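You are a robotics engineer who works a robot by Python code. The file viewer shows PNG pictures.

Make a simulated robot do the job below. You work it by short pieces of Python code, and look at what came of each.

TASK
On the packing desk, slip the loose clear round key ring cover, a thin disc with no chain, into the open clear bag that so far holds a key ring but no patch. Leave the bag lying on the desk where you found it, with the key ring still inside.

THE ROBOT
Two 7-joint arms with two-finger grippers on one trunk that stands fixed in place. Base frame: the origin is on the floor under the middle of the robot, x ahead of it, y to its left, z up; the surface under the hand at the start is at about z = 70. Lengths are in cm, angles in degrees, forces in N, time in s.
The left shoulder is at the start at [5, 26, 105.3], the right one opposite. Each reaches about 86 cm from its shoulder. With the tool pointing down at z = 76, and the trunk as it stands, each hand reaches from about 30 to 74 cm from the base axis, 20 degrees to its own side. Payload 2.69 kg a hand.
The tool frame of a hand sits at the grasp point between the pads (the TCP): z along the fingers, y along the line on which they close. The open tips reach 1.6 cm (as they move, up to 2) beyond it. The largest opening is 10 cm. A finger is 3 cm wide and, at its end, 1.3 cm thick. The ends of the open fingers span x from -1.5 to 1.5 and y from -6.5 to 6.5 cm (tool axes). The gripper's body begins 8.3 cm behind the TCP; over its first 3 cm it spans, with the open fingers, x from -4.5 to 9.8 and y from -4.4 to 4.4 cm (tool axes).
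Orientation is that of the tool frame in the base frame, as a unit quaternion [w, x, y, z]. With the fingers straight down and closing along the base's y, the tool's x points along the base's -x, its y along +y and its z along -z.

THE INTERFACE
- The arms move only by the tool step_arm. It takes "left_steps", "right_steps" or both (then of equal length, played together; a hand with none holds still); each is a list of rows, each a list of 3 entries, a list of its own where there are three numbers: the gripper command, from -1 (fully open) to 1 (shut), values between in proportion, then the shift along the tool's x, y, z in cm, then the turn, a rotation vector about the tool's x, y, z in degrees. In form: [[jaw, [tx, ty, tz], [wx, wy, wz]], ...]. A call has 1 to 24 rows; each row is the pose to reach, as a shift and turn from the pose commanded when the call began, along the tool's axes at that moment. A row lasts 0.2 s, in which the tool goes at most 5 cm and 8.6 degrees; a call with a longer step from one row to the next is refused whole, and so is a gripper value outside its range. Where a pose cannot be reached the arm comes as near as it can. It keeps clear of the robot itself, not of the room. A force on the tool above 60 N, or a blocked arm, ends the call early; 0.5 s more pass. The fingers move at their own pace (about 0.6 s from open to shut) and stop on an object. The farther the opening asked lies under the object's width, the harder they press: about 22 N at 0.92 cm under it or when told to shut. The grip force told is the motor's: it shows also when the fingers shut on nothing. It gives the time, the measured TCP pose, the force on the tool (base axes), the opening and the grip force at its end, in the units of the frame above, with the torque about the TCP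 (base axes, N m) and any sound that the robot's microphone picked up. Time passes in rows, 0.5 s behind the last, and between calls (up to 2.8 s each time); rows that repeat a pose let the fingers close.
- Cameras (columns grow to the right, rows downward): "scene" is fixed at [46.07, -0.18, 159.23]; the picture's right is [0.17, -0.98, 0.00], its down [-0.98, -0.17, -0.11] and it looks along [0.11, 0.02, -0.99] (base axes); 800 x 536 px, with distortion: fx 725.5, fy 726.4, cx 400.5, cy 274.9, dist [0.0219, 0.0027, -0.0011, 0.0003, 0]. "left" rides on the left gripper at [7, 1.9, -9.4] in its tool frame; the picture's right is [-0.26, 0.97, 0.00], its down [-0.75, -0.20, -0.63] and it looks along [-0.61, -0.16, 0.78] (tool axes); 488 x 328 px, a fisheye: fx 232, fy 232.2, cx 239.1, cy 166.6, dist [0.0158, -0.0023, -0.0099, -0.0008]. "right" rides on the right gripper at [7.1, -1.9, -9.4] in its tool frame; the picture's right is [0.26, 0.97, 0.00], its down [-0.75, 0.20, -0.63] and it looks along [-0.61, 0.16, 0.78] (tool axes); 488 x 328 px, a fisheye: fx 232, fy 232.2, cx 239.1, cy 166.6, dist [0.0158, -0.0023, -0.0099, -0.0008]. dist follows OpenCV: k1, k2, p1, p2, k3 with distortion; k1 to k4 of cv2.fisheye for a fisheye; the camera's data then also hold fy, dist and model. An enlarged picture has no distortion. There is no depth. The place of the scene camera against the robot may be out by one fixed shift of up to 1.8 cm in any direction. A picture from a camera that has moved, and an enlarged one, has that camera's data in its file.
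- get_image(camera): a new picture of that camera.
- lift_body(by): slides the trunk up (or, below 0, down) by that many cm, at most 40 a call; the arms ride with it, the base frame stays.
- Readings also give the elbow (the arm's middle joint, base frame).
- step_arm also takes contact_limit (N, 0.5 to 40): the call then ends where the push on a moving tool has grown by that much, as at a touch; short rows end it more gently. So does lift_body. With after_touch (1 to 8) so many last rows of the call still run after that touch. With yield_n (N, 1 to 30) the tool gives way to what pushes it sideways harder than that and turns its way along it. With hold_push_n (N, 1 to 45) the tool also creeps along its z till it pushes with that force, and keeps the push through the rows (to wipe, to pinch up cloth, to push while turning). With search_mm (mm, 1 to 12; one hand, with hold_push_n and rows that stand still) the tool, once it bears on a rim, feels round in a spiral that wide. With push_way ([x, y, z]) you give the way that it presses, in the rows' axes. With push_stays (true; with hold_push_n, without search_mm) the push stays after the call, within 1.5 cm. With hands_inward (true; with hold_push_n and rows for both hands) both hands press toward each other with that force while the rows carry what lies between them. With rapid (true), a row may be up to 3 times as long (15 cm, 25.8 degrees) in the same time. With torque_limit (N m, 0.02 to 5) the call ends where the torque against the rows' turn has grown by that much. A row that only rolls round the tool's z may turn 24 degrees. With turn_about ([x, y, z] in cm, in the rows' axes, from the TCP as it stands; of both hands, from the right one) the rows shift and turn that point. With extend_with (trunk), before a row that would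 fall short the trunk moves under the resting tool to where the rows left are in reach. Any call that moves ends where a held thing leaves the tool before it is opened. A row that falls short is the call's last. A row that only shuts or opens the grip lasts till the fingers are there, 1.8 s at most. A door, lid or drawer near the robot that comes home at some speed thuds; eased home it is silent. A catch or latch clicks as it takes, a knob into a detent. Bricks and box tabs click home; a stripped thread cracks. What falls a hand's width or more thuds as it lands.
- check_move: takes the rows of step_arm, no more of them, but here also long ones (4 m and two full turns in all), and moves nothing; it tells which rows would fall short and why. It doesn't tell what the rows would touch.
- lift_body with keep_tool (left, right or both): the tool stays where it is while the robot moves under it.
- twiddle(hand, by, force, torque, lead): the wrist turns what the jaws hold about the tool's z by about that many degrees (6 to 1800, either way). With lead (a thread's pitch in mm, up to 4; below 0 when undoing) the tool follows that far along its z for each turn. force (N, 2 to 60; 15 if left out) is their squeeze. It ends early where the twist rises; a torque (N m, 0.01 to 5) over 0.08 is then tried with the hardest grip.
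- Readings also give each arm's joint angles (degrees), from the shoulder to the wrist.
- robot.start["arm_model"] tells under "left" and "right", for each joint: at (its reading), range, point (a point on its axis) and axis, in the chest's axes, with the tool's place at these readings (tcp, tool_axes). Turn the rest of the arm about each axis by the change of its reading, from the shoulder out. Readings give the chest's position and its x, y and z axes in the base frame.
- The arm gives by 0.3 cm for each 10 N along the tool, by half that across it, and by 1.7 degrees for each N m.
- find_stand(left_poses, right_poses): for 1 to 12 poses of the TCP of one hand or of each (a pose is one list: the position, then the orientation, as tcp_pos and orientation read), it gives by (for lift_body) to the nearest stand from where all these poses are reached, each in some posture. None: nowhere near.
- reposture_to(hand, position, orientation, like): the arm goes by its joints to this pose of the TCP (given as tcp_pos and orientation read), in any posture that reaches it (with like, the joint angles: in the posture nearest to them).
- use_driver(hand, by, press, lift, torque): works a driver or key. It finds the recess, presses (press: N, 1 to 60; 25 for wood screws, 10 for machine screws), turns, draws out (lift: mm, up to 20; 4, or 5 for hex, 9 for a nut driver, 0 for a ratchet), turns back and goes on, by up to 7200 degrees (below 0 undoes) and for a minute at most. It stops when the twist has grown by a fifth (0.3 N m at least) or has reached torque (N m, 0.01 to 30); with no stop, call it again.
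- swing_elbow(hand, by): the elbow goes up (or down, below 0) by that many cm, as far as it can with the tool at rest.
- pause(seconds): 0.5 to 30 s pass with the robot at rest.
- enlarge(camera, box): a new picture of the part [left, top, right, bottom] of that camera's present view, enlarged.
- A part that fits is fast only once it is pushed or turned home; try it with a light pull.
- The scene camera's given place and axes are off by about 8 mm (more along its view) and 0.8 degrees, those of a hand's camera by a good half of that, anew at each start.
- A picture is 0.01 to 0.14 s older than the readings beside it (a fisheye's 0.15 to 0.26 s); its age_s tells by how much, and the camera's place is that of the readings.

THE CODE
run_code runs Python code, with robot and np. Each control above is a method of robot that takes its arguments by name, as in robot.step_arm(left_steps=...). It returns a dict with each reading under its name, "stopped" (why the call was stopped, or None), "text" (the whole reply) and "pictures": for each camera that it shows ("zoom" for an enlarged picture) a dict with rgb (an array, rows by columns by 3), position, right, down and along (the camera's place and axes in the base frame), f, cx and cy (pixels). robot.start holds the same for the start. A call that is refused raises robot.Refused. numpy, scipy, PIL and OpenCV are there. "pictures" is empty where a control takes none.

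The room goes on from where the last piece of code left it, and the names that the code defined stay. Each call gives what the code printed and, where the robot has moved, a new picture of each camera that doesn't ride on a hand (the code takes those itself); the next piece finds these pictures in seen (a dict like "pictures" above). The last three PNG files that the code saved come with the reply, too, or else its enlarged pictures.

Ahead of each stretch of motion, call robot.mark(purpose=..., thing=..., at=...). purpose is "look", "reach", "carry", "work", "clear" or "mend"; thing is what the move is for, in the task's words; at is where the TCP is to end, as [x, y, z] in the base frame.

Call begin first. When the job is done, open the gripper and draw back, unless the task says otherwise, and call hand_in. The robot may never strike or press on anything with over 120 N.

Request:
begin()

```text
The code runs in /workdir/runs/start0.
time_s: 0.0
left_tcp_pos: [55.41, 24.02, 93.1]
left_orientation: [0.0, -0.001, 1.0, 0.001]
left_contact_force: [0.7, 0.3, -0.2]
left_ft_torque: [-0.02, -0.01, 0.02]
left_width: 9.99
left_gripper_force: 0.1
left_joint angles: [78.1, 33.6, -56.4, 83.7, 75.9, -115.2, 44.0]
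left_elbow: [33.02, 42.83, 100.61]
right_tcp_pos: [57.27, -27.21, 102.91]
right_orientation: [-0.001, 0.0, 1.0, 0.0]
right_contact_force: [0.0, -0.5, 0.5]
right_ft_torque: [-0.02, -0.01, 0.01]
right_width: 9.99
right_gripper_force: 0.1
right_joint angles: [99.4, 34.6, -72.7, 70.7, -90.0, 113.8, -142.8]
right_elbow: [32.86, -43.0, 110.74]
trunk travel left (down, up): [-11.1, 21.2]
chest position: [-0.07, -0.02, 105.33]
chest axes: [[1.0, -0.0002, 0.0], [0.0002, 1.0, 0.0], [0.0, 0.0, 1.0]]
at 0 s; pictures: scene
```

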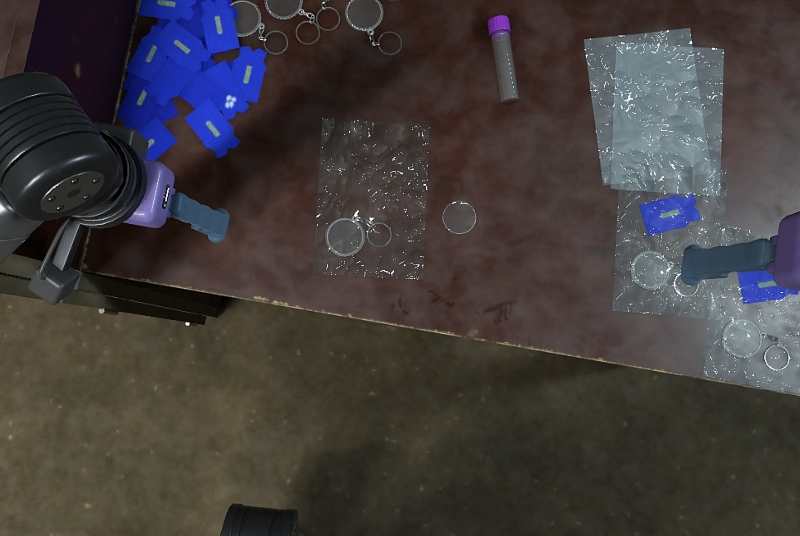

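```python
from PIL import Image
import cv2
def save(p,name):
    Image.fromarray(p['rgb']).save(name)
r=robot.enlarge(camera='scene',box=[290,100,500,300])
z=r['pictures']['zoom']; save(z,'z1.png'); print({k:v for k,v in z.items() if k!='rgb'}, z['rgb'].shape)
print(r['text'])
l=robot.get_image(camera='left')['pictures']['left']; save(l,'l.png')
rr=robot.get_image(camera='right')['pictures']['right']; save(rr,'r.png')
print({k:v for k,v in l.items() if k!='rgb'})
print({k:v for k,v in robot.start['pictures']['scene'].items() if k!='rgb'})
print(robot.start.keys())
print(robot.start['arm_model'])
```

```text
{'position': array([ 46.07,  -0.18, 159.23]), 'right': array([ 0.1725, -0.985 ,  0.    ]), 'down': array([-0.9785, -0.1714, -0.1145]), 'along': array([ 0.1128,  0.0198, -0.9934]), 'f': 1955.8, 'cx': 414.7, 'cy': 469.8, 'age_s': 0.045} (538, 800, 3)
2.70 times; it has an f, cx and cy of its own
{'position': array([ 48.19,  25.83, 102.69]), 'right': array([2.575e-01, 9.663e-01, 4.000e-04]), 'down': array([ 0.7509, -0.2002,  0.6293]), 'along': array([ 0.6082, -0.1618, -0.7771]), 'f': 232.0, 'cx': 239.1, 'cy': 166.6, 'fy': 232.2, 'dist': array([ 0.0158, -0.0023, -0.0099, -0.0008]), 'model': 'fisheye', 'age_s': 0.232}
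{'position': array([ 46.07,  -0.18, 159.23]), 'right': array([ 0.1725, -0.985 ,  0.    ]), 'down': array([-0.9785, -0.1714, -0.1145]), 'along': array([ 0.1128,  0.0198, -0.9934]), 'f': 725.5, 'cx': 400.5, 'cy': 274.9, 'fy': 726.4, 'dist': array([ 0.0219,  0.0027, -0.0011,  0.0003,  0.    ]), 'model': 'radial', 'age_s': 0.045}
dict_keys(['stopped', 'text', 'time_s', 'left_tcp_pos', 'left_orientation', 'left_contact_force', 'left_ft_torque', 'left_width', 'left_gripper_force', 'left_joint angles', 'left_elbow', 'right_tcp_pos', 'right_orientation', 'right_contact_force', 'right_ft_torque', 'right_width', 'right_gripper_force', 'right_joint angles', 'right_elbow', 'trunk travel left (down, up)', 'chest position', 'chest axes', 'pictures', 'arm_model'])
{'left': {'at': [78.06, 33.61, -56.36, 83.7, 75.91, -115.17, 43.98], 'range': [[-66.0, 170.0], [-23.0, 147.0], [-147.0, 147.0], [2.0, 144.0], [-164.0, 164.0], [-115.0, 115.0], [-172.0, 172.0]], 'point': [[5.0, 19.14, 0.0], [5.0, 26.0, 0.0], [13.07, 31.48, -1.71], [33.02, 42.88, -4.79], [41.19, 37.7, -0.88], [55.36, 24.02, 8.37], [55.36, 24.03, 2.87]], 'axis': [[0.0, -1.0, 0.0], [0.2068, 0.0, 0.9784], [-0.8148, -0.5536, 0.1723], [0.1279, -0.4614, -0.8779], [-0.6514, 0.6284, -0.4251], [-0.6942, -0.7197, -0.0001], [0.0, -0.0002, 1.0]], 'slides': [False, False, False, False, False, False, False], 'tcp': [55.36, 24.03, -12.13], 'tool_axes': [[-1.0, -0.0002, 0.0], [-0.0002, 1.0, 0.0002], [0.0, 0.0002, -1.0]]}, 'right': {'at': [99.39, 34.64, -72.74, 70.66, -89.98, 113.84, -142.75], 'range': [[-66.0, 170.0], [-23.0, 147.0], [-147.0, 147.0], [2.0, 144.0], [-164.0, 164.0], [-115.0, 115.0], [-172.0, 172.0]], 'point': [[5.0, -19.14, 0.0], [5.0, -26.0, 0.0], [13.04, -31.63, 1.33], [32.76, -43.18, 5.19], [41.43, -39.11, 9.33], [57.28, -27.07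, 18.13], [57.28, -27.08, 12.63]], 'axis': [[0.0, -1.0, 0.0], [0.1631, 0.0, -0.9866], [0.8118, -0.5684, 0.1342], [-0.3222, -0.2441, 0.9147], [0.7284, 0.5532, 0.4042], [-0.6048, 0.7964, 0.0], [0.0, 0.0, -1.0]], 'slides': [False, False, False, False, False, False, False], 'tcp': [57.28, -27.08, -2.37], 'tool_axes': [[-1.0, 0.0006, 0.0], [0.0006, 1.0, 0.0], [0.0, 0.0, -1.0]]}}
at 0 s; pictures: z1.png, l.png, r.png
```

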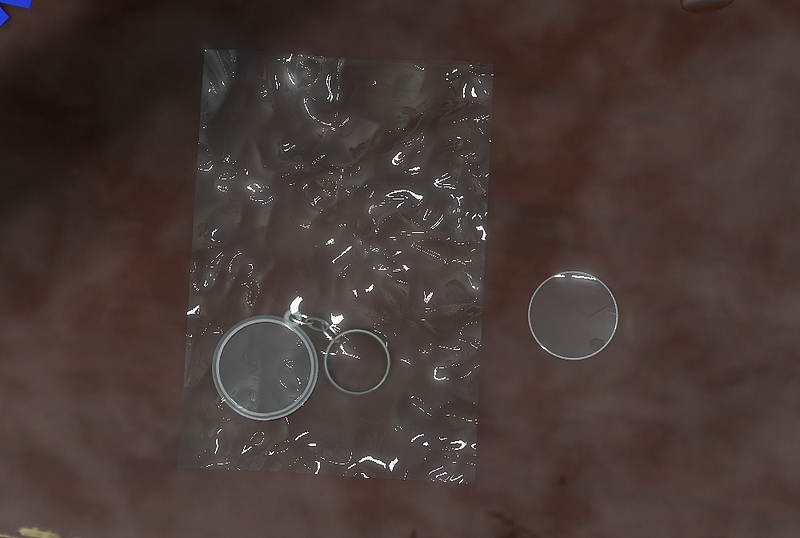

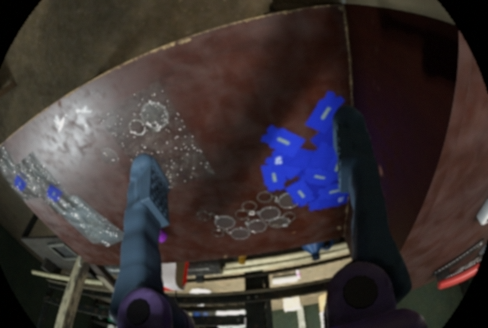

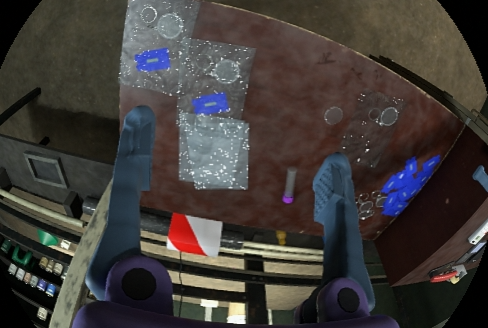

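```python
def zoom(cam,box,name,gain=None):
    z=robot.enlarge(camera=cam,box=box)['pictures']['zoom']
    im=z['rgb']
    if gain:
        lo,hi=gain
        im=np.clip((im.astype(float)-lo)/(hi-lo)*255,0,255).astype(np.uint8)
    Image.fromarray(im).save(name)
    return z
za=zoom('scene',[305,100,440,190],'za.png',(20,130))
zb=zoom('scene',[302,205,437,295],'zb.png',(20,130))
zc=zoom('scene',[305,155,440,245],'zc.png',(20,130))
```

```text
at 0 s; pictures: za.png, zb.png, zc.png
```

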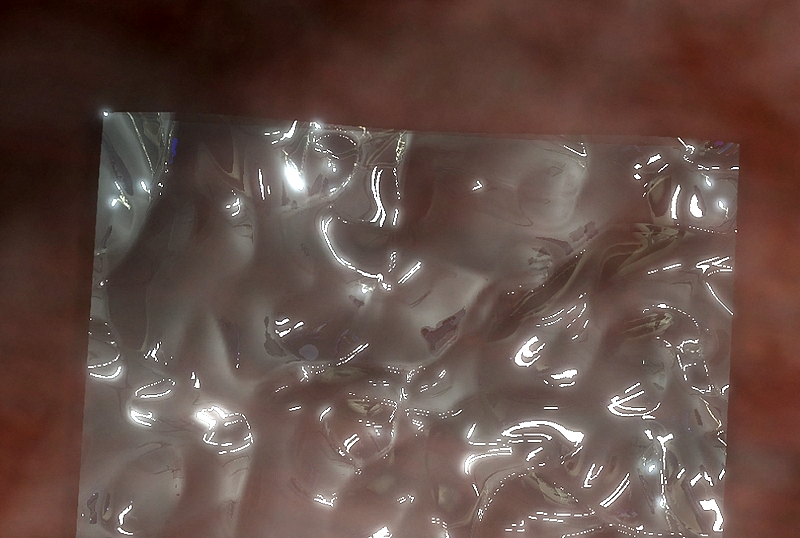

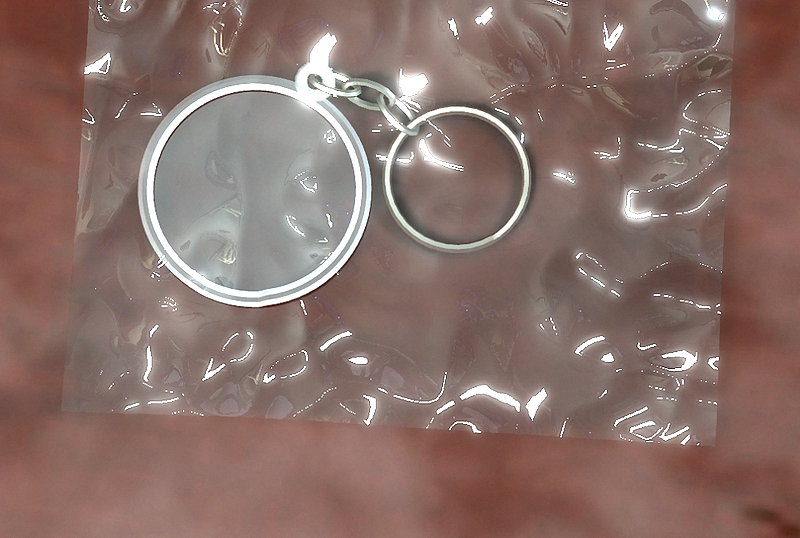

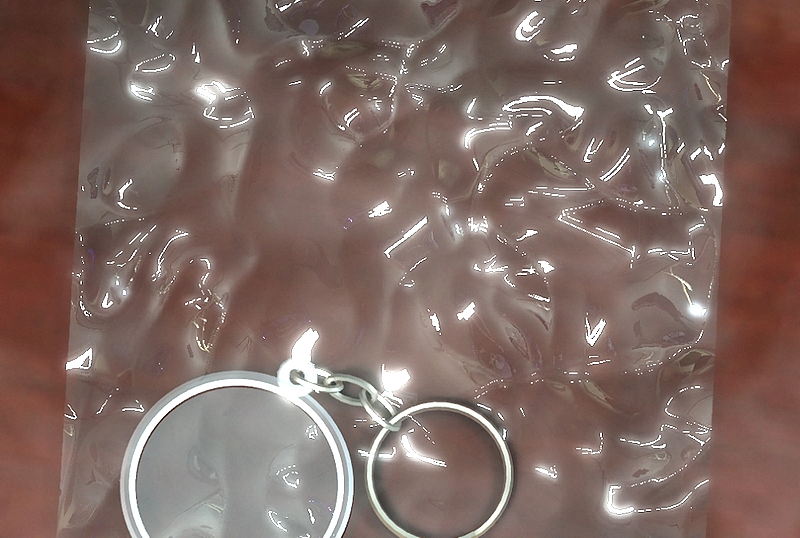

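```python
def ray(p,u,v):
    if p.get('model')=='fisheye':
        K=np.array([[p['f'],0,p['cx']],[0,p['fy'],p['cy']],[0,0,1.]])
        xy=cv2.fisheye.undistortPoints(np.array([[[u,v]]],float),K,np.array(p['dist'],float))[0,0]
    elif p.get('model')=='radial':
        K=np.array([[p['f'],0,p['cx']],[0,p['fy'],p['cy']],[0,0,1.]])
        xy=cv2.undistortPoints(np.array([[[u,v]]],float),K,np.array(p['dist'],float))[0,0]
    else:
        xy=np.array([(u-p['cx'])/p['f'],(v-p['cy'])/p['f']])
    d=p['right']*xy[0]+p['down']*xy[1]+p['along']
    return np.array(p['position'],float),d/np.linalg.norm(d)
def onz(p,u,v,z=70):
    o,d=ray(p,u,v); return o+d*(z-o[2])/d[2]
def proj(p,X):
    X=np.array(X,float)-p['position']
    c=np.array([X@p['right'],X@p['down'],X@p['along']])
    if p.get('model')=='fisheye':
        K=np.array([[p['f'],0,p['cx']],[0,p['fy'],p['cy']],[0,0,1.]])
        return cv2.fisheye.projectPoints(c.reshape(1,1,3),np.zeros(3),np.zeros(3),K,np.array(p['dist'],float))[0][0,0]
    if p.get('model')=='radial':
        K=np.array([[p['f'],0,p['cx']],[0,p['fy'],p['cy']],[0,0,1.]])
        return cv2.projectPoints(c.reshape(1,1,3),np.zeros(3),np.zeros(3),K,np.array(p['dist'],float))[0][0,0]
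    return np.array([p['cx']+p['f']*c[0]/c[2],p['cy']+p['f']*c[1]/c[2]])
def tri(obs):
    A=np.zeros((3,3));b=np.zeros(3)
    for p,u,v in obs:
        o,d=ray(p,u,v);M=np.eye(3)-np.outer(d,d);A+=M;b+=M@o
    X=np.linalg.solve(A,b)
    res=[]
    for p,u,v in obs:
        o,d=ray(p,u,v);res.append(np.linalg.norm(np.cross(X-o,d)))
    return X,np.array(res)
np.set_printoptions(precision=2,suppress=True)
z1=z
for n,uv in dict(FL=(204,49),FR=(493,64),NR=(475,484),NL=(179,468),disc=(573,315),dl=(528,315),dr=(619,315),kr=(265,368),ring=(357,362)).items():
    X=onz(z1,*uv);print(n,X,proj(l,X),proj(rr,X))
zl=zoom('left',[100,80,230,200],'zl.png')
zr=zoom('right',[310,80,430,180],'zr.png')
zd=zoom('scene',[425,190,495,245],'zd.png')
```

```text
FL [74.14 14.81 70.  ] [217.7  172.63] [375.11 167.03]
FR [75.77  1.29 70.  ] [158.99 190.95] [332.03 160.91]
NR [56.03 -1.24 70.  ] [ 99.15 112.88] [362.76  84.65]
NL [54.42 12.28 70.  ] [161.21  77.29] [408.21 100.14]
disc [64.58 -4.38 70.  ] [109.77 155.13] [333.51 114.96]
dl [64.22 -2.33 70.  ] [116.57 151.22] [342.03 116.28]
dr [64.95 -6.48 70.  ] [103.26 158.93] [324.5  113.63]
kr [59.67  9.23 70.  ] [157.41 112.76] [389.34 114.73]
ring [60.68  5.09 70.  ] [139.21 124.8 ] [374.82 112.79]
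at 0 s; pictures: zl.png, zr.png, zd.png
```

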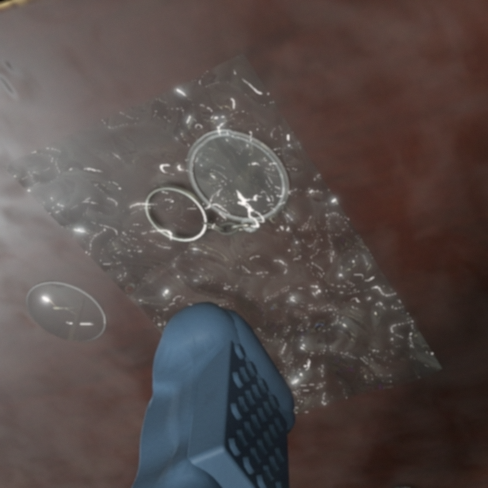

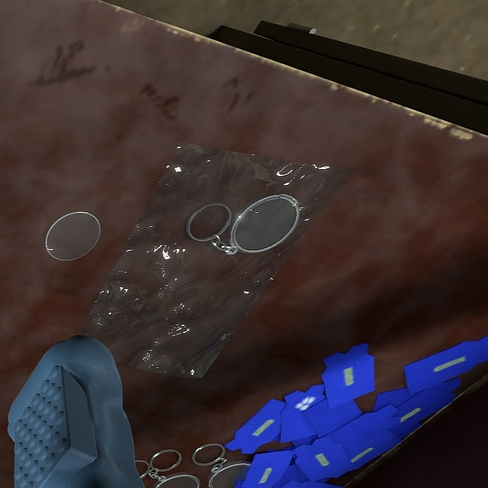

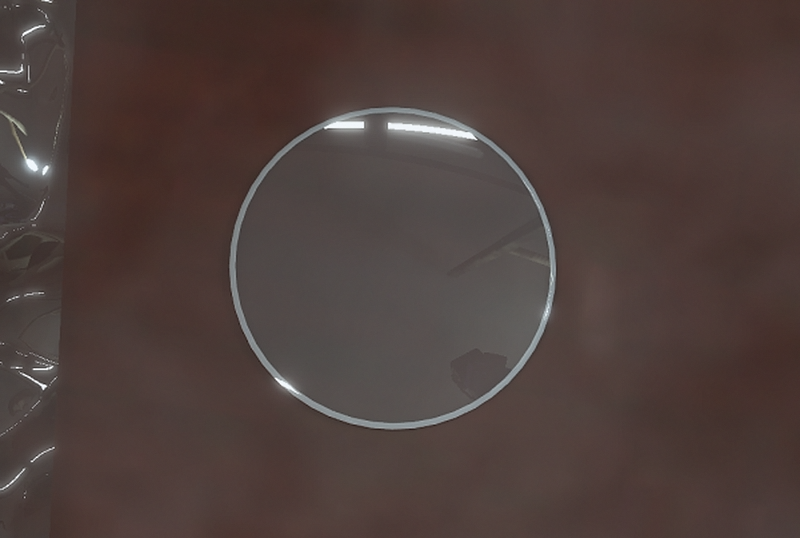

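```python
pts=dict(disc=[(z1,573,315),(zl,66,311),(zr,73,236)],kr=[(z1,265,368),(zl,238,177),(zr,265,224)],ring=[(z1,357,362),(zl,176,214),(zr,209,222)],FL=[(z1,204,49),(zl,442,369),(zr,202,378)])
for n,o in pts.items():
    print(n,tri(o),tri(o[1:]),[onz(*a) for a in o])
zr2=zoom('right',[328,135,388,180],'zr2.png',(10,130))
zl2=zoom('left',[160,150,225,200],'zl2.png',(10,130))
zr3=zoom('right',[320,102,347,128],'zr3.png',(20,160))
print(zr2['f'],zl2['f'],zr3['f'])
```

```text
disc (array([64.56, -4.39, 70.44]), array([0.07, 0.05, 0.04])) (array([64.59, -4.42, 70.43]), array([0.02, 0.02])) [array([64.58, -4.38, 70.  ]), array([64.83, -4.83, 70.  ]), array([64.72, -4.17, 70.  ])]
kr (array([59.72,  9.  , 70.68]), array([0.21, 0.09, 0.18])) (array([59.8 ,  8.89, 70.66]), array([0.08, 0.08])) [array([59.67,  9.23, 70.  ]), array([59.95,  8.55, 70.  ]), array([60.03,  9.52, 70.  ])]
ring (array([60.74,  4.93, 70.54]), array([0.2 , 0.07, 0.15])) (array([60.82,  4.83, 70.52]), array([0.04, 0.04])) [array([60.68,  5.09, 70.  ]), array([60.98,  4.49, 70.  ]), array([61.  ,  5.26, 70.  ])]
FL (array([74.04, 14.53, 70.48]), array([0.21, 0.13, 0.13])) (array([74.07, 14.4 , 70.47]), array([0.05, 0.05])) [array([74.14, 14.81, 70.  ]), array([74.39, 14.24, 70.  ]), array([74.39, 14.92, 70.  ])]
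1413.9 1648.7 1820.5
at 0 s; pictures: zr2.png, zl2.png, zr3.png
```

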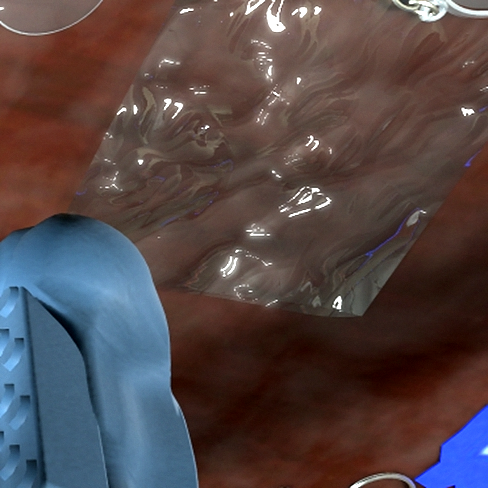

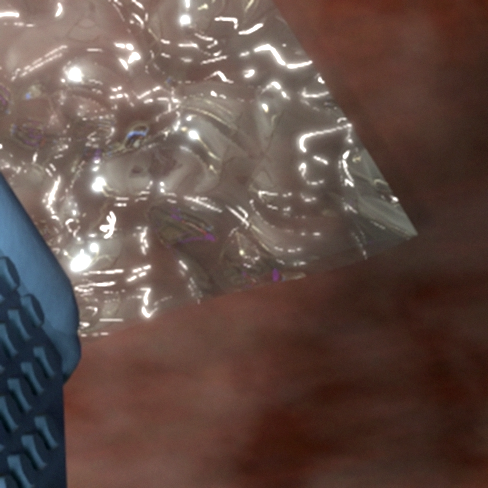

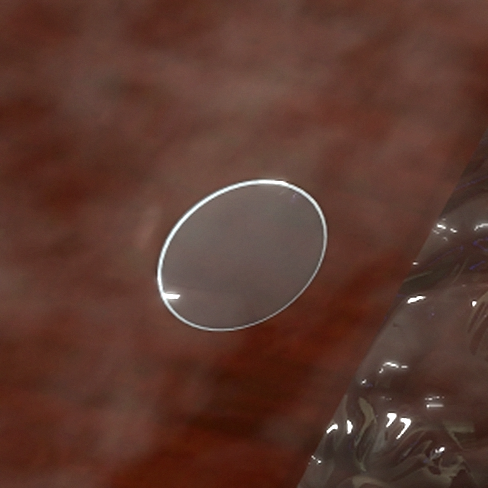

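```python
a=zoom('right',[290,140,380,240],'a.png')
b=zoom('right',[95,95,185,205],'b.png')
c=zoom('scene',[120,150,255,260],'c.png')
d=zoom('right',[350,75,415,125],'d.png',(10,130))
e=zoom('left',[90,65,180,130],'e.png',(30,160))
f=zoom('scene',[665,210,800,320],'f.png')
def mont(names,out,cols=2):
    ims=[Image.open(n) for n in names]
    w=max(i.width for i in ims);h=max(i.height for i in ims)
    rows=(len(ims)+cols-1)//cols
    M=Image.new('RGB',(w*cols,h*rows))
    for k,i in enumerate(ims): M.paste(i,((k%cols)*w,(k//cols)*h))
    M.save(out)
mont(['a.png','b.png'],'m1.png');mont(['c.png','f.png'],'m2.png');mont(['d.png','e.png'],'m3.png')
sc=robot.start['pictures']['scene']
for uv in [(260,299),(400,326),(600,361),(780,392),(503,60),(612,190),(615,310),(225,155),(265,55),(390,43)]: print(uv,onz(sc,*uv,70.3))
```

```text
(260, 299) [50.26 18.08 70.3 ]
(400, 326) [49.96  0.57 70.3 ]
(600, 361) [ 49.98 -24.1   70.3 ]
(780, 392) [ 50.06 -45.84  70.3 ]
(503, 60) [85.51 -6.52 70.3 ]
(612, 190) [ 71.2  -22.56  70.3 ]
(615, 310) [ 56.43 -25.03  70.3 ]
(225, 155) [67.26 25.9  70.3 ]
(265, 55) [80.92 23.46 70.3 ]
(390, 43) [85.25  8.05 70.3 ]
at 0 s; pictures: m1.png, m2.png, m3.png
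```

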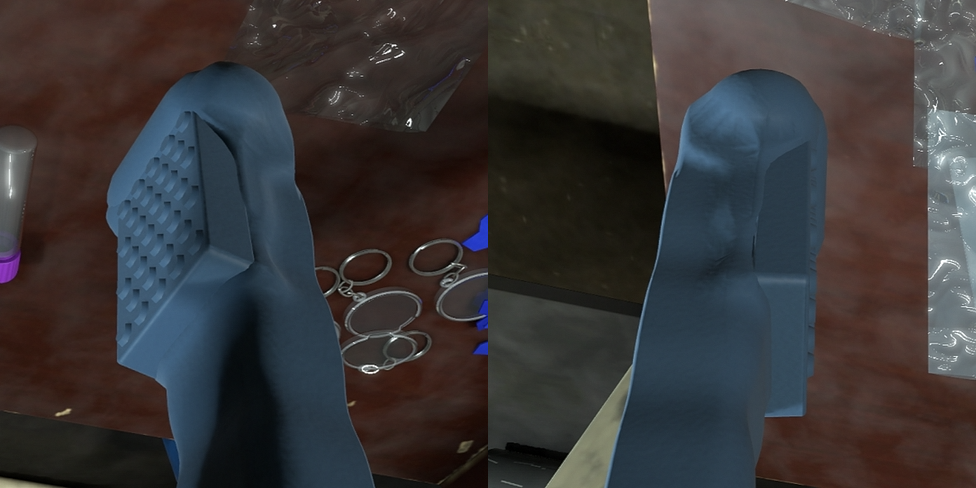

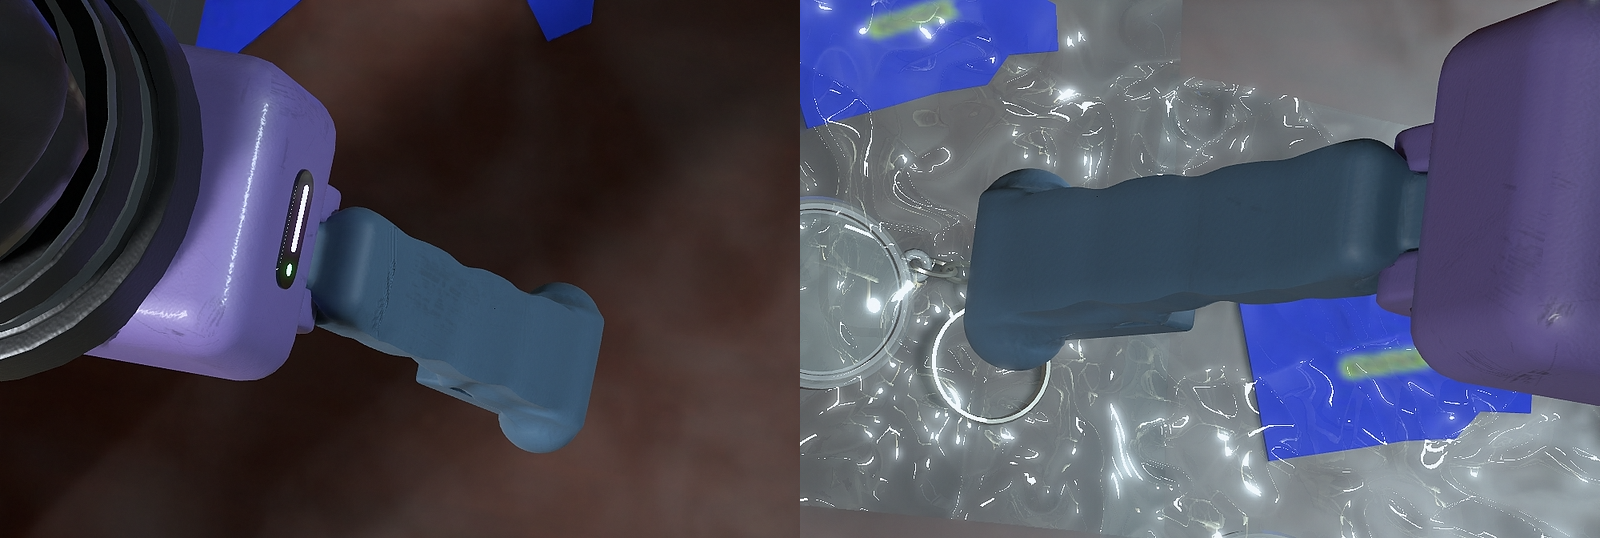

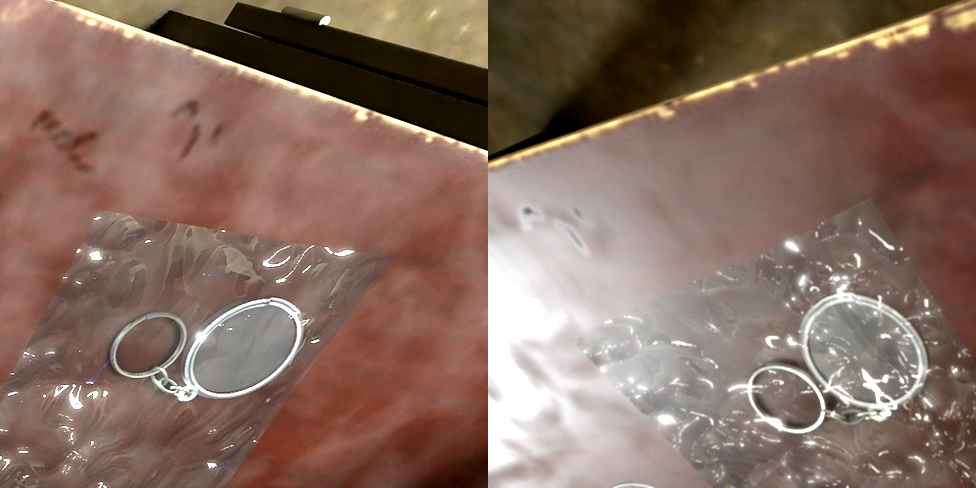

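```python
def zavg(cam,box,name,n=4,gain=None,scale=1):
    zs=[robot.enlarge(camera=cam,box=box)['pictures']['zoom'] for _ in range(n)]
    im=np.mean([q['rgb'].astype(float) for q in zs],0)
    zs[0]['avg']=im
    if gain:
        lo,hi=gain; im=np.clip((im-lo)/(hi-lo)*255,0,255)
    im=im.astype(np.uint8)
    if scale!=1: im=cv2.resize(im,None,fx=scale,fy=scale,interpolation=cv2.INTER_CUBIC)
    Image.fromarray(im).save(name); return zs[0]
m1=zavg('scene',[312,100,445,189],'m1.png',6,(15,100),2)
m2=zavg('right',[342,150,382,180],'m2.png',6,(5,90),2)
m3=zavg('left',[168,160,220,200],'m3.png',6,(10,110),2)
```

```text
at 0 s; pictures: m1.png, m2.png, m3.png
```

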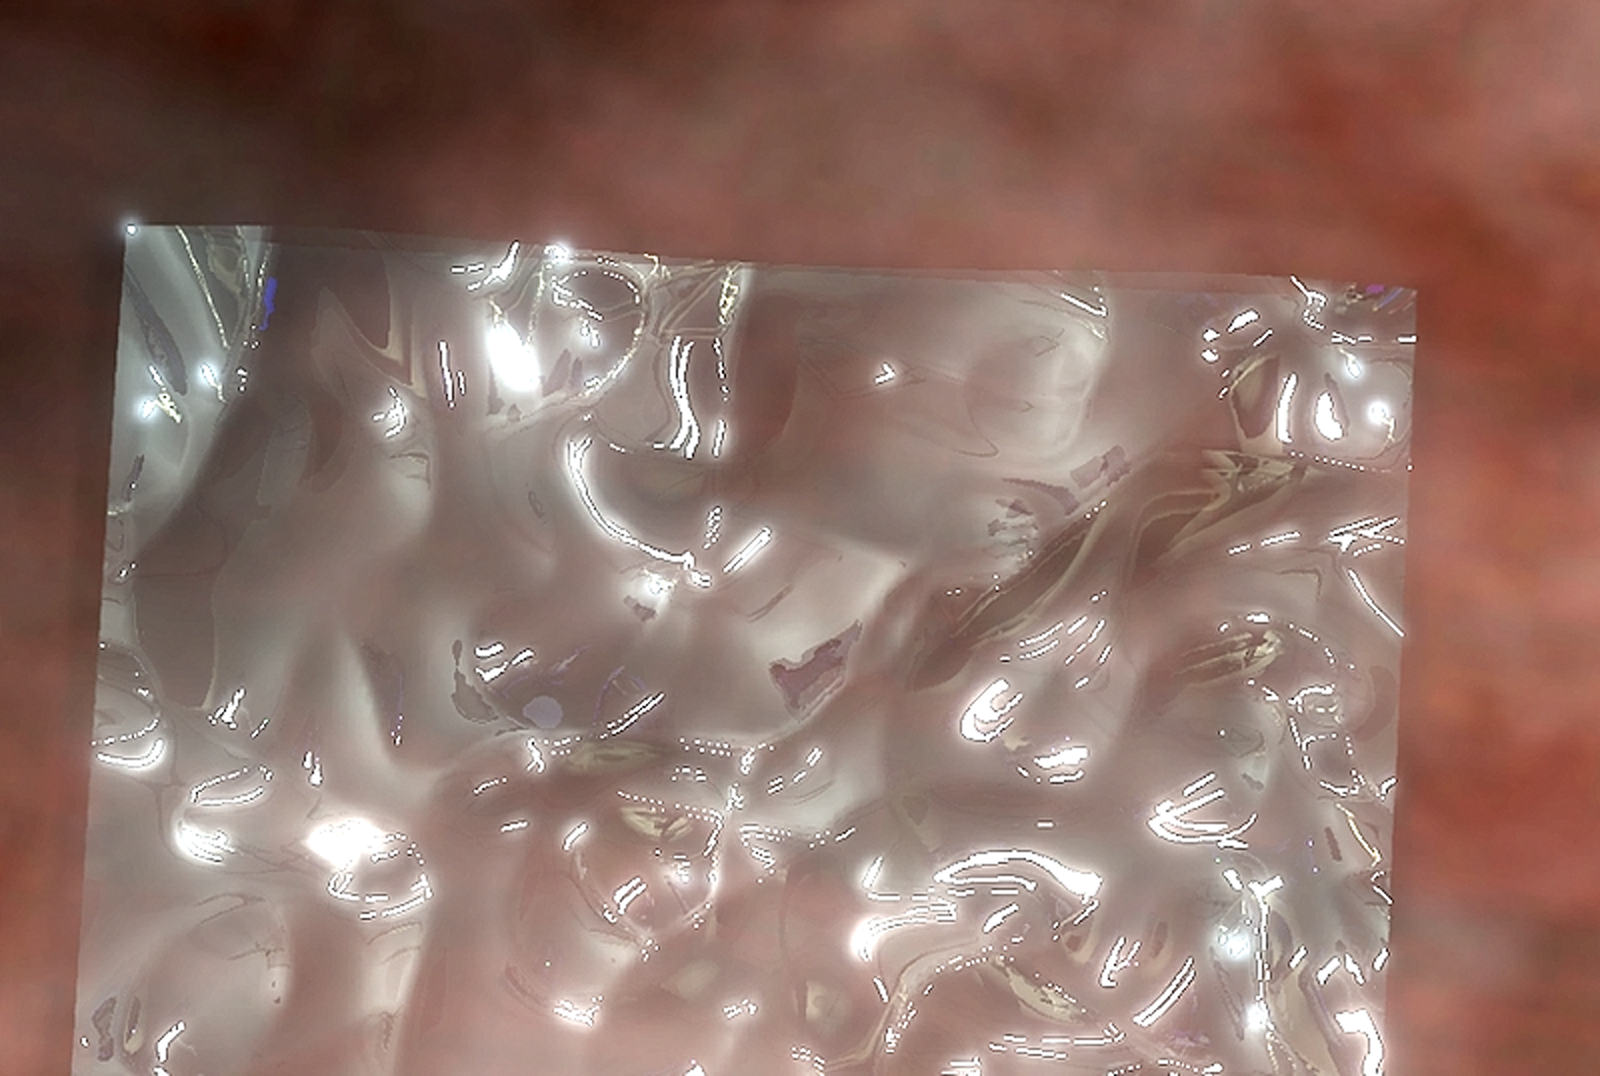

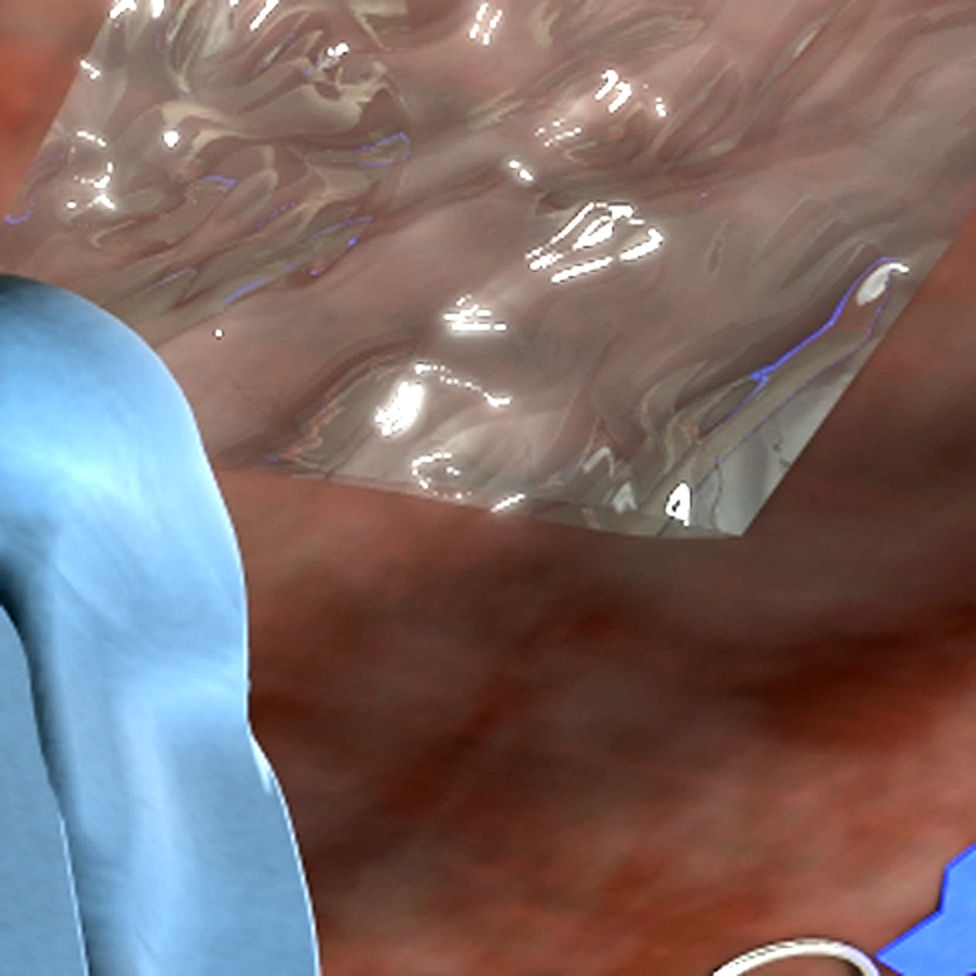

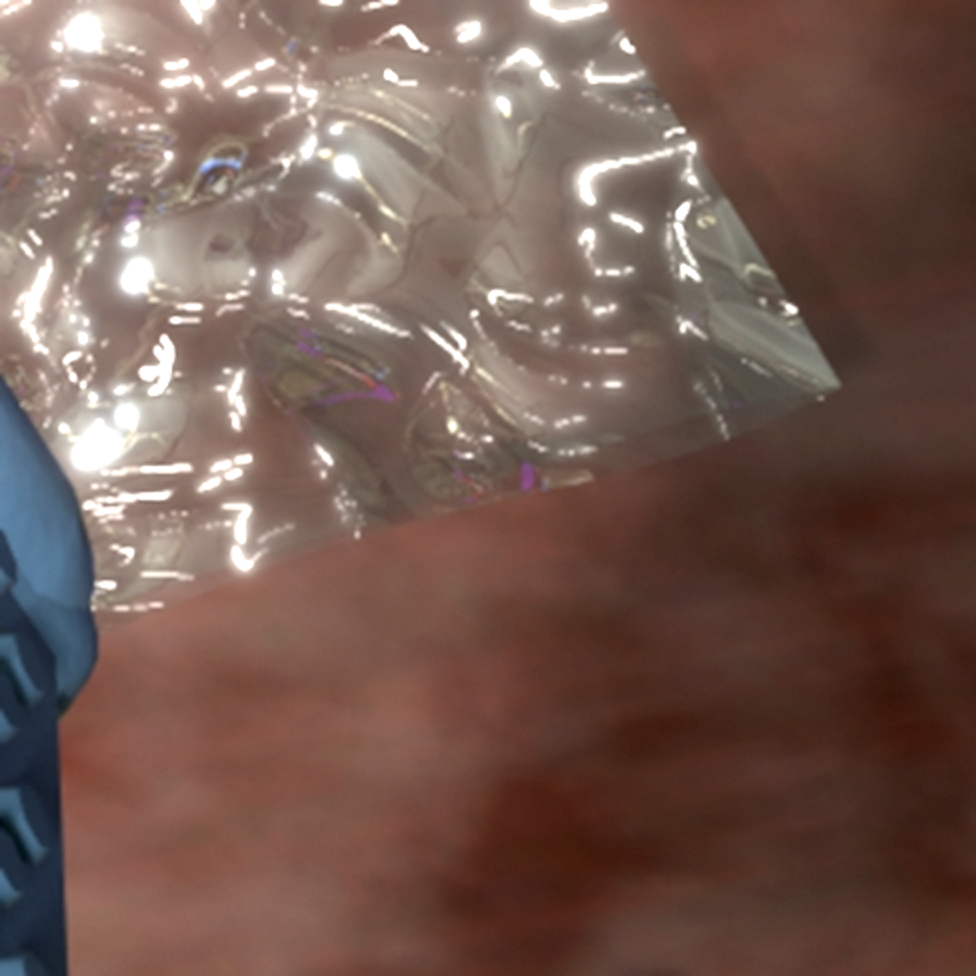

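```python
from scipy.spatial.transform import Rotation as Ro, Slerp
from scipy.optimize import least_squares
AM=robot.start['arm_model']
def q2R(q): return Ro.from_quat([q[1],q[2],q[3],q[0]]).as_matrix()
def R2q(R):
    q=Ro.from_matrix(R).as_quat(); return [float(q[3]),float(q[0]),float(q[1]),float(q[2])]
def rot(ax,deg): 
    ax=np.array(ax,float); return Ro.from_rotvec(ax/np.linalg.norm(ax)*np.radians(deg)).as_matrix()
RD=np.diag([-1.,1,-1])
def ori(head,tilt,side=0):
    # heading about base z; tilt: fingers swing from straight down toward the heading
    return rot([0,0,1],head)@rot([1,0,0],side)@rot([0,1,0],-tilt)@RD
def fk(h,q,cz):
    m=AM[h];R=np.eye(3);t=np.zeros(3);P=[]
    for i in range(7):
        p=np.array(m['point'][i]);P.append(R@p+t)
        Ri=rot(m['axis'][i],q[i]-m['at'][i])
        t=t+R@(p-Ri@p);R=R@Ri
    off=np.array([0,0,cz])
    return R@np.array(m['tcp'])+t+off,R@np.array(m['tool_axes']).T,np.array(P)+off
def ik(h,p,R,q0,cz):
    rg=np.array(AM[h]['range']);q0=np.clip(q0,rg[:,0]+.01,rg[:,1]-.01)
    def f(q):
        pp,RR,_=fk(h,q,cz)
        return np.r_[pp-p,Ro.from_matrix(RR@R.T).as_rotvec()*30,(q-q0)*0.003]
    s=least_squares(f,q0,bounds=(rg[:,0],rg[:,1]))
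    return s.x,np.linalg.norm(s.fun[:6])
S=robot.start
for cz in (105.3,100,96):
    print('cz',cz)
    q=np.array(S['left_joint angles'])
    for p,R in [([65,15,85],ori(4,12)),([73.2,7.7,76],ori(7,25)),([73.2,7.7,72.5],ori(7,25)),([73.2,7.7,72.5],ori(7,20)),([72.5,7.7,78],ori(7,40)),([69,1,80],ori(-35,55)),([62,0,82],ori(-80,70))]:
        q,e=ik('left',np.array(p),R,q,cz);print(' L',p,q.round(0),round(e,2),fk('left',q,cz)[2][[3,5]].round(0).tolist())
    for sgn in (1,-1):
        q=np.array(S['right_joint angles'])
        fl=np.eye(3) if sgn>0 else rot([0,0,1],180)
        for p,R in [([60,-18,90],ori(45*sgn,0)),([64.6,-4.4,76],ori(90*sgn,0)),([64.6,-4.4,72.2],ori(90*sgn,0)),([63,-10,82],ori(100,25)@fl),([62,-4,82],ori(100,50)@fl)]:
            q,e=ik('right',np.array(p),R,q,cz);print(' R',sgn,p,q.round(0),round(e,2),fk('right',q,cz)[2][[3,5]].round(0).tolist())
print(robot.find_stand(left_poses=[[73.2,7.7,72.5]+R2q(ori(7,22)),[62,0,82]+R2q(ori(-80,70))],right_poses=[[64.6,-4.4,72.2]+R2q(ori(90,0)),[62,-4,82]+R2q(ori(100,50))])['text'])
```

```text
cz 105.3
 L [65, 15, 85] [ 76.  18. -65.  65.  60. -95.  45.] 0.0 [[36.0, 34.0, 99.0], [61.0, 15.0, 105.0]]
 L [73.2, 7.7, 76] [ 75.  -3. -72.  32.  49. -68.  44.] 0.0 [[37.0, 23.0, 97.0], [65.0, 7.0, 95.0]]
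 L [73.2, 7.7, 72.5] [ 73.  -6. -72.  26.  48. -63.  42.] 0.0 [[36.0, 21.0, 96.0], [65.0, 7.0, 91.0]]
 L [73.2, 7.7, 72.5] [ 76. -14. -68.   7.  53. -62.  31.] 0.4 [[36.0, 16.0, 98.0], [66.0, 7.0, 92.0]]
 L [72.5, 7.7, 78] [ 69.   7. -73.  57.  31. -68.  60.] 0.0 [[36.0, 28.0, 94.0], [59.0, 6.0, 94.0]]
 L [69, 1, 80] [ 68.  19. -78.  74.  44. -37.  31.] 0.0 [[35.0, 35.0, 94.0], [55.0, 11.0, 92.0]]
 L [62, 0, 82] [ 49.  15. -40.  67.  98. -59. -64.] 0.01 [[30.0, 33.0, 85.0], [59.0, 19.0, 89.0]]
 R 1 [60, -18, 90] [  94.   28.  -87.   77.  -90.   94. -172.] 3.16 [[35.0, -40.0, 107.0], [57.0, -17.0, 110.0]]
 R 1 [64.6, -4.4, 76] [ 110.   -1. -144.   86.  -90.   34. -172.] 15.31 [[37.0, -24.0, 115.0], [49.0, -6.0, 92.0]]
 R 1 [64.6, -4.4, 72.2] [ 107.   -3. -147.   83.  -91.   31. -172.] 14.77 [[37.0, -23.0, 113.0], [49.0, -6.0, 89.0]]
 R 1 [63, -10, 82] [ 116.   17. -147.  100. -107.    8. -172.] 16.88 [[34.0, -34.0, 118.0], [48.0, -17.0, 95.0]]
 R 1 [62, -4, 82] [ 100.    7. -147.   48. -162.  -63. -107.] 0.01 [[38.0, -29.0, 110.0], [65.0, -19.0, 95.0]]
 R -1 [60, -18, 90] [ 88.  25. -76.  69. -97. 101. -92.] 0.0 [[36.0, -38.0, 104.0], [60.0, -18.0, 111.0]]
 R -1 [64.6, -4.4, 76] [  79.   -6.  -81.   28. -104.   85.  -56.] 0.0 [[37.0, -21.0, 100.0], [65.0, -4.0, 97.0]]
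 R -1 [64.6, -4.4, 72.2] [  76.   -9.  -81.   21. -105.   81.  -60.] 0.0 [[36.0, -19.0, 98.0], [65.0, -4.0, 93.0]]
 R -1 [63, -10, 82] [ 75.  16. -66.  52. -90.  87. -68.] 0.0 [[36.0, -34.0, 98.0], [65.0, -19.0, 101.0]]
 R -1 [62, -4, 82] [ 67.  14. -55.  48. -78.  81. -76.] 0.0 [[35.0, -32.0, 94.0], [65.0, -19.0, 95.0]]
cz 100
 L [65, 15, 85] [ 81.  17. -63.  65.  62. -99.  44.] 0.0 [[37.0, 34.0, 96.0], [61.0, 15.0, 105.0]]
 L [73.2, 7.7, 76] [ 79.  -1. -71.  37.  50. -74.  45.] 0.0 [[37.0, 24.0, 94.0], [65.0, 7.0, 95.0]]
 L [73.2, 7.7, 72.5] [ 76.  -2. -71.  34.  49. -70.  44.] 0.0 [[37.0, 23.0, 93.0], [65.0, 7.0, 91.0]]
 L [73.2, 7.7, 72.5] [ 79.  -8. -69.  20.  53. -71.  36.] 0.0 [[37.0, 20.0, 94.0], [66.0, 7.0, 92.0]]
 L [72.5, 7.7, 78] [ 74.   8. -72.  60.  35. -73.  59.] 0.0 [[37.0, 29.0, 92.0], [59.0, 6.0, 94.0]]
 L [69, 1, 80] [ 71.  20. -74.  78.  47. -43.  29.] 0.0 [[35.0, 35.0, 90.0], [55.0, 11.0, 92.0]]
 L [62, 0, 82] [ 52.  16. -41.  71.  97. -60. -57.] 0.0 [[31.0, 34.0, 82.0], [59.0, 19.0, 89.0]]
 R 1 [60, -18, 90] [  96.   27.  -81.   75.  -90.  101. -172.] 3.45 [[35.0, -39.0, 103.0], [57.0, -17.0, 110.0]]
 R 1 [64.6, -4.4, 76] [ 113.    4. -136.   89.  -90.   42. -172.] 16.21 [[36.0, -27.0, 112.0], [48.0, -5.0, 92.0]]
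 R 1 [64.6, -4.4, 72.2] [ 111.    0. -142.   87.  -90.   36. -172.] 15.55 [[36.0, -25.0, 110.0], [49.0, -5.0, 88.0]]
 R 1 [63, -10, 82] [ 123.   17. -147.  103. -103.    8. -172.] 18.12 [[33.0, -35.0, 116.0], [47.0, -17.0, 93.0]]
 R 1 [62, -4, 82] [ 107.    8. -147.   52. -162.  -65. -104.] 0.01 [[37.0, -29.0, 108.0], [65.0, -19.0, 95.0]]
 R -1 [60, -18, 90] [ 93.  24. -75.  66. -94. 106. -92.] 0.0 [[36.0, -37.0, 102.0], [60.0, -18.0, 111.0]]
 R -1 [64.6, -4.4, 76] [  84.   -4.  -80.   33. -102.   90.  -54.] 0.0 [[38.0, -22.0, 97.0], [65.0, -4.0, 97.0]]
 R -1 [64.6, -4.4, 72.2] [  81.   -5.  -81.   30. -103.   87.  -55.] 0.0 [[37.0, -21.0, 95.0], [65.0, -4.0, 93.0]]
 R -1 [63, -10, 82] [ 80.  17. -66.  53. -88.  91. -65.] 0.0 [[37.0, -34.0, 95.0], [65.0, -19.0, 101.0]]
 R -1 [62, -4, 82] [ 71.  15. -55.  52. -76.  83. -71.] 0.0 [[36.0, -33.0, 91.0], [65.0, -19.0, 95.0]]
cz 96
 L [65, 15, 85] [  85.   16.  -62.   63.   64. -102.   44.] 0.0 [[37.0, 33.0, 94.0], [61.0, 15.0, 105.0]]
 L [73.2, 7.7, 76] [ 82.  -0. -70.  39.  52. -78.  44.] 0.0 [[38.0, 24.0, 92.0], [65.0, 7.0, 95.0]]
 L [73.2, 7.7, 72.5] [ 79.  -1. -71.  37.  51. -74.  45.] 0.0 [[37.0, 24.0, 90.0], [65.0, 7.0, 91.0]]
 L [73.2, 7.7, 72.5] [ 81.  -6. -69.  25.  54. -75.  37.] 0.0 [[37.0, 21.0, 92.0], [66.0, 7.0, 92.0]]
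 L [72.5, 7.7, 78] [ 78.   8. -72.  61.  38. -76.  58.] 0.0 [[37.0, 29.0, 90.0], [59.0, 6.0, 94.0]]
 L [69, 1, 80] [ 73.  20. -72.  79.  50. -48.  27.] 0.0 [[35.0, 36.0, 87.0], [55.0, 11.0, 92.0]]
 L [62, 0, 82] [ 56.  17. -40.  73.  97. -61. -52.] 0.0 [[32.0, 34.0, 79.0], [59.0, 19.0, 89.0]]
 R 1 [60, -18, 90] [  97.   26.  -77.   73.  -90.  106. -172.] 3.77 [[35.0, -39.0, 100.0], [57.0, -17.0, 110.0]]
 R 1 [64.6, -4.4, 76] [ 114.    7. -129.   91.  -90.   50. -172.] 16.97 [[36.0, -28.0, 108.0], [48.0, -4.0, 91.0]]
 R 1 [64.6, -4.4, 72.2] [ 113.    4. -136.   89.  -90.   43. -172.] 16.24 [[36.0, -27.0, 108.0], [48.0, -5.0, 88.0]]
 R 1 [63, -10, 82] [ 127.   17. -147.  105. -101.    8. -172.] 19.19 [[31.0, -35.0, 114.0], [46.0, -16.0, 92.0]]
 R 1 [62, -4, 82] [ 111.    8. -147.   52. -162.  -67. -101.] 0.01 [[36.0, -30.0, 106.0], [65.0, -19.0, 95.0]]
 R -1 [60, -18, 90] [ 97.  22. -74.  63. -93. 109. -93.] 0.0 [[36.0, -37.0, 100.0], [60.0, -18.0, 111.0]]
 R -1 [64.6, -4.4, 76] [  87.   -4.  -79.   33. -100.   94.  -53.] 0.0 [[38.0, -22.0, 95.0], [65.0, -4.0, 97.0]]
 R -1 [64.6, -4.4, 72.2] [  84.   -4.  -81.   33. -102.   90.  -54.] 0.0 [[38.0, -22.0, 93.0], [65.0, -4.0, 93.0]]
 R -1 [63, -10, 82] [ 84.  16. -65.  52. -86.  94. -64.] 0.0 [[37.0, -33.0, 93.0], [65.0, -19.0, 101.0]]
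 R -1 [62, -4, 82] [ 74.  15. -54.  52. -75.  85. -67.] 0.0 [[36.0, -33.0, 88.0], [65.0, -19.0, 95.0]]
by: None
at 0 s; pictures: scene
```

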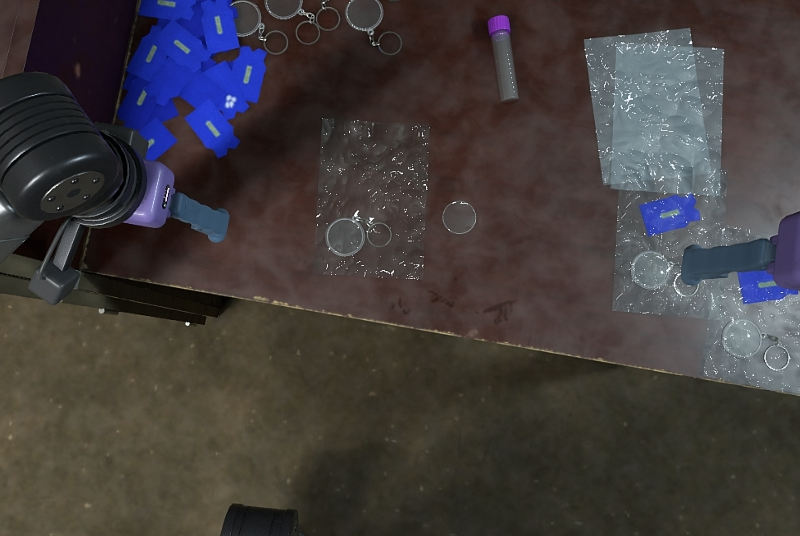

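```python
CMD={h:[np.array(S[h+'_tcp_pos'],float),q2R(S[h+'_orientation'])] for h in('left','right')}
JAW={'left':-1,'right':-1}
def row(h,p,R,j):
    p0,R0=CMD[h]
    return [float(j),[float(x) for x in R0.T@(np.array(p)-p0)],[float(x) for x in np.degrees(Ro.from_matrix(R0.T@R).as_rotvec())]]
for t in (15,20,25,30):
    print(t,robot.find_stand(left_poses=[[73.2,7.7,72.5]+R2q(ori(7,t))])['text'],'|',robot.check_move(left_steps=[row('left',[73.2,7.7,72.5],ori(7,t),0)])['text'])
for p,R in [([64.6,-4.4,72.2],ori(-90,0)),([64.6,-4.4,72.2],ori(0,0)),([62,-4,82],ori(-80,-50))]:
    print(robot.find_stand(right_poses=[p+R2q(R)])['text'],'|',robot.check_move(right_steps=[row('right',p,R,0)])['text'])
print(robot.find_stand(left_poses=[[62,0,82]+R2q(ori(-80,70))])['text'])
```

```text
15 by: None | left hand would fall short: row 1 (row 1: the arm is stretched; short by 2.7 cm and 1.0 degrees; no clear posture reaches the last pose from here; it does with the tool turned by [4.0, -30.0, 0.0] degrees about the base axes; with extend_with the robot looks for a place from which the rows are in reach)
20 by: None | left hand would fall short: row 1 (row 1: the arm is stretched; short by 0.5 cm and 0.0 degrees; the last pose is in reach with the trunk moved by -5.0 cm; with extend_with the robot looks for a place from which the rows are in reach)
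25 by: None | every row is in reach
30 by: -10.0 | every row is in reach
by: None | every row is in reach
by: None | every row is in reach
by: -10.0 | every row is in reach
by: -10.0
at 0 s; pictures: scene
```

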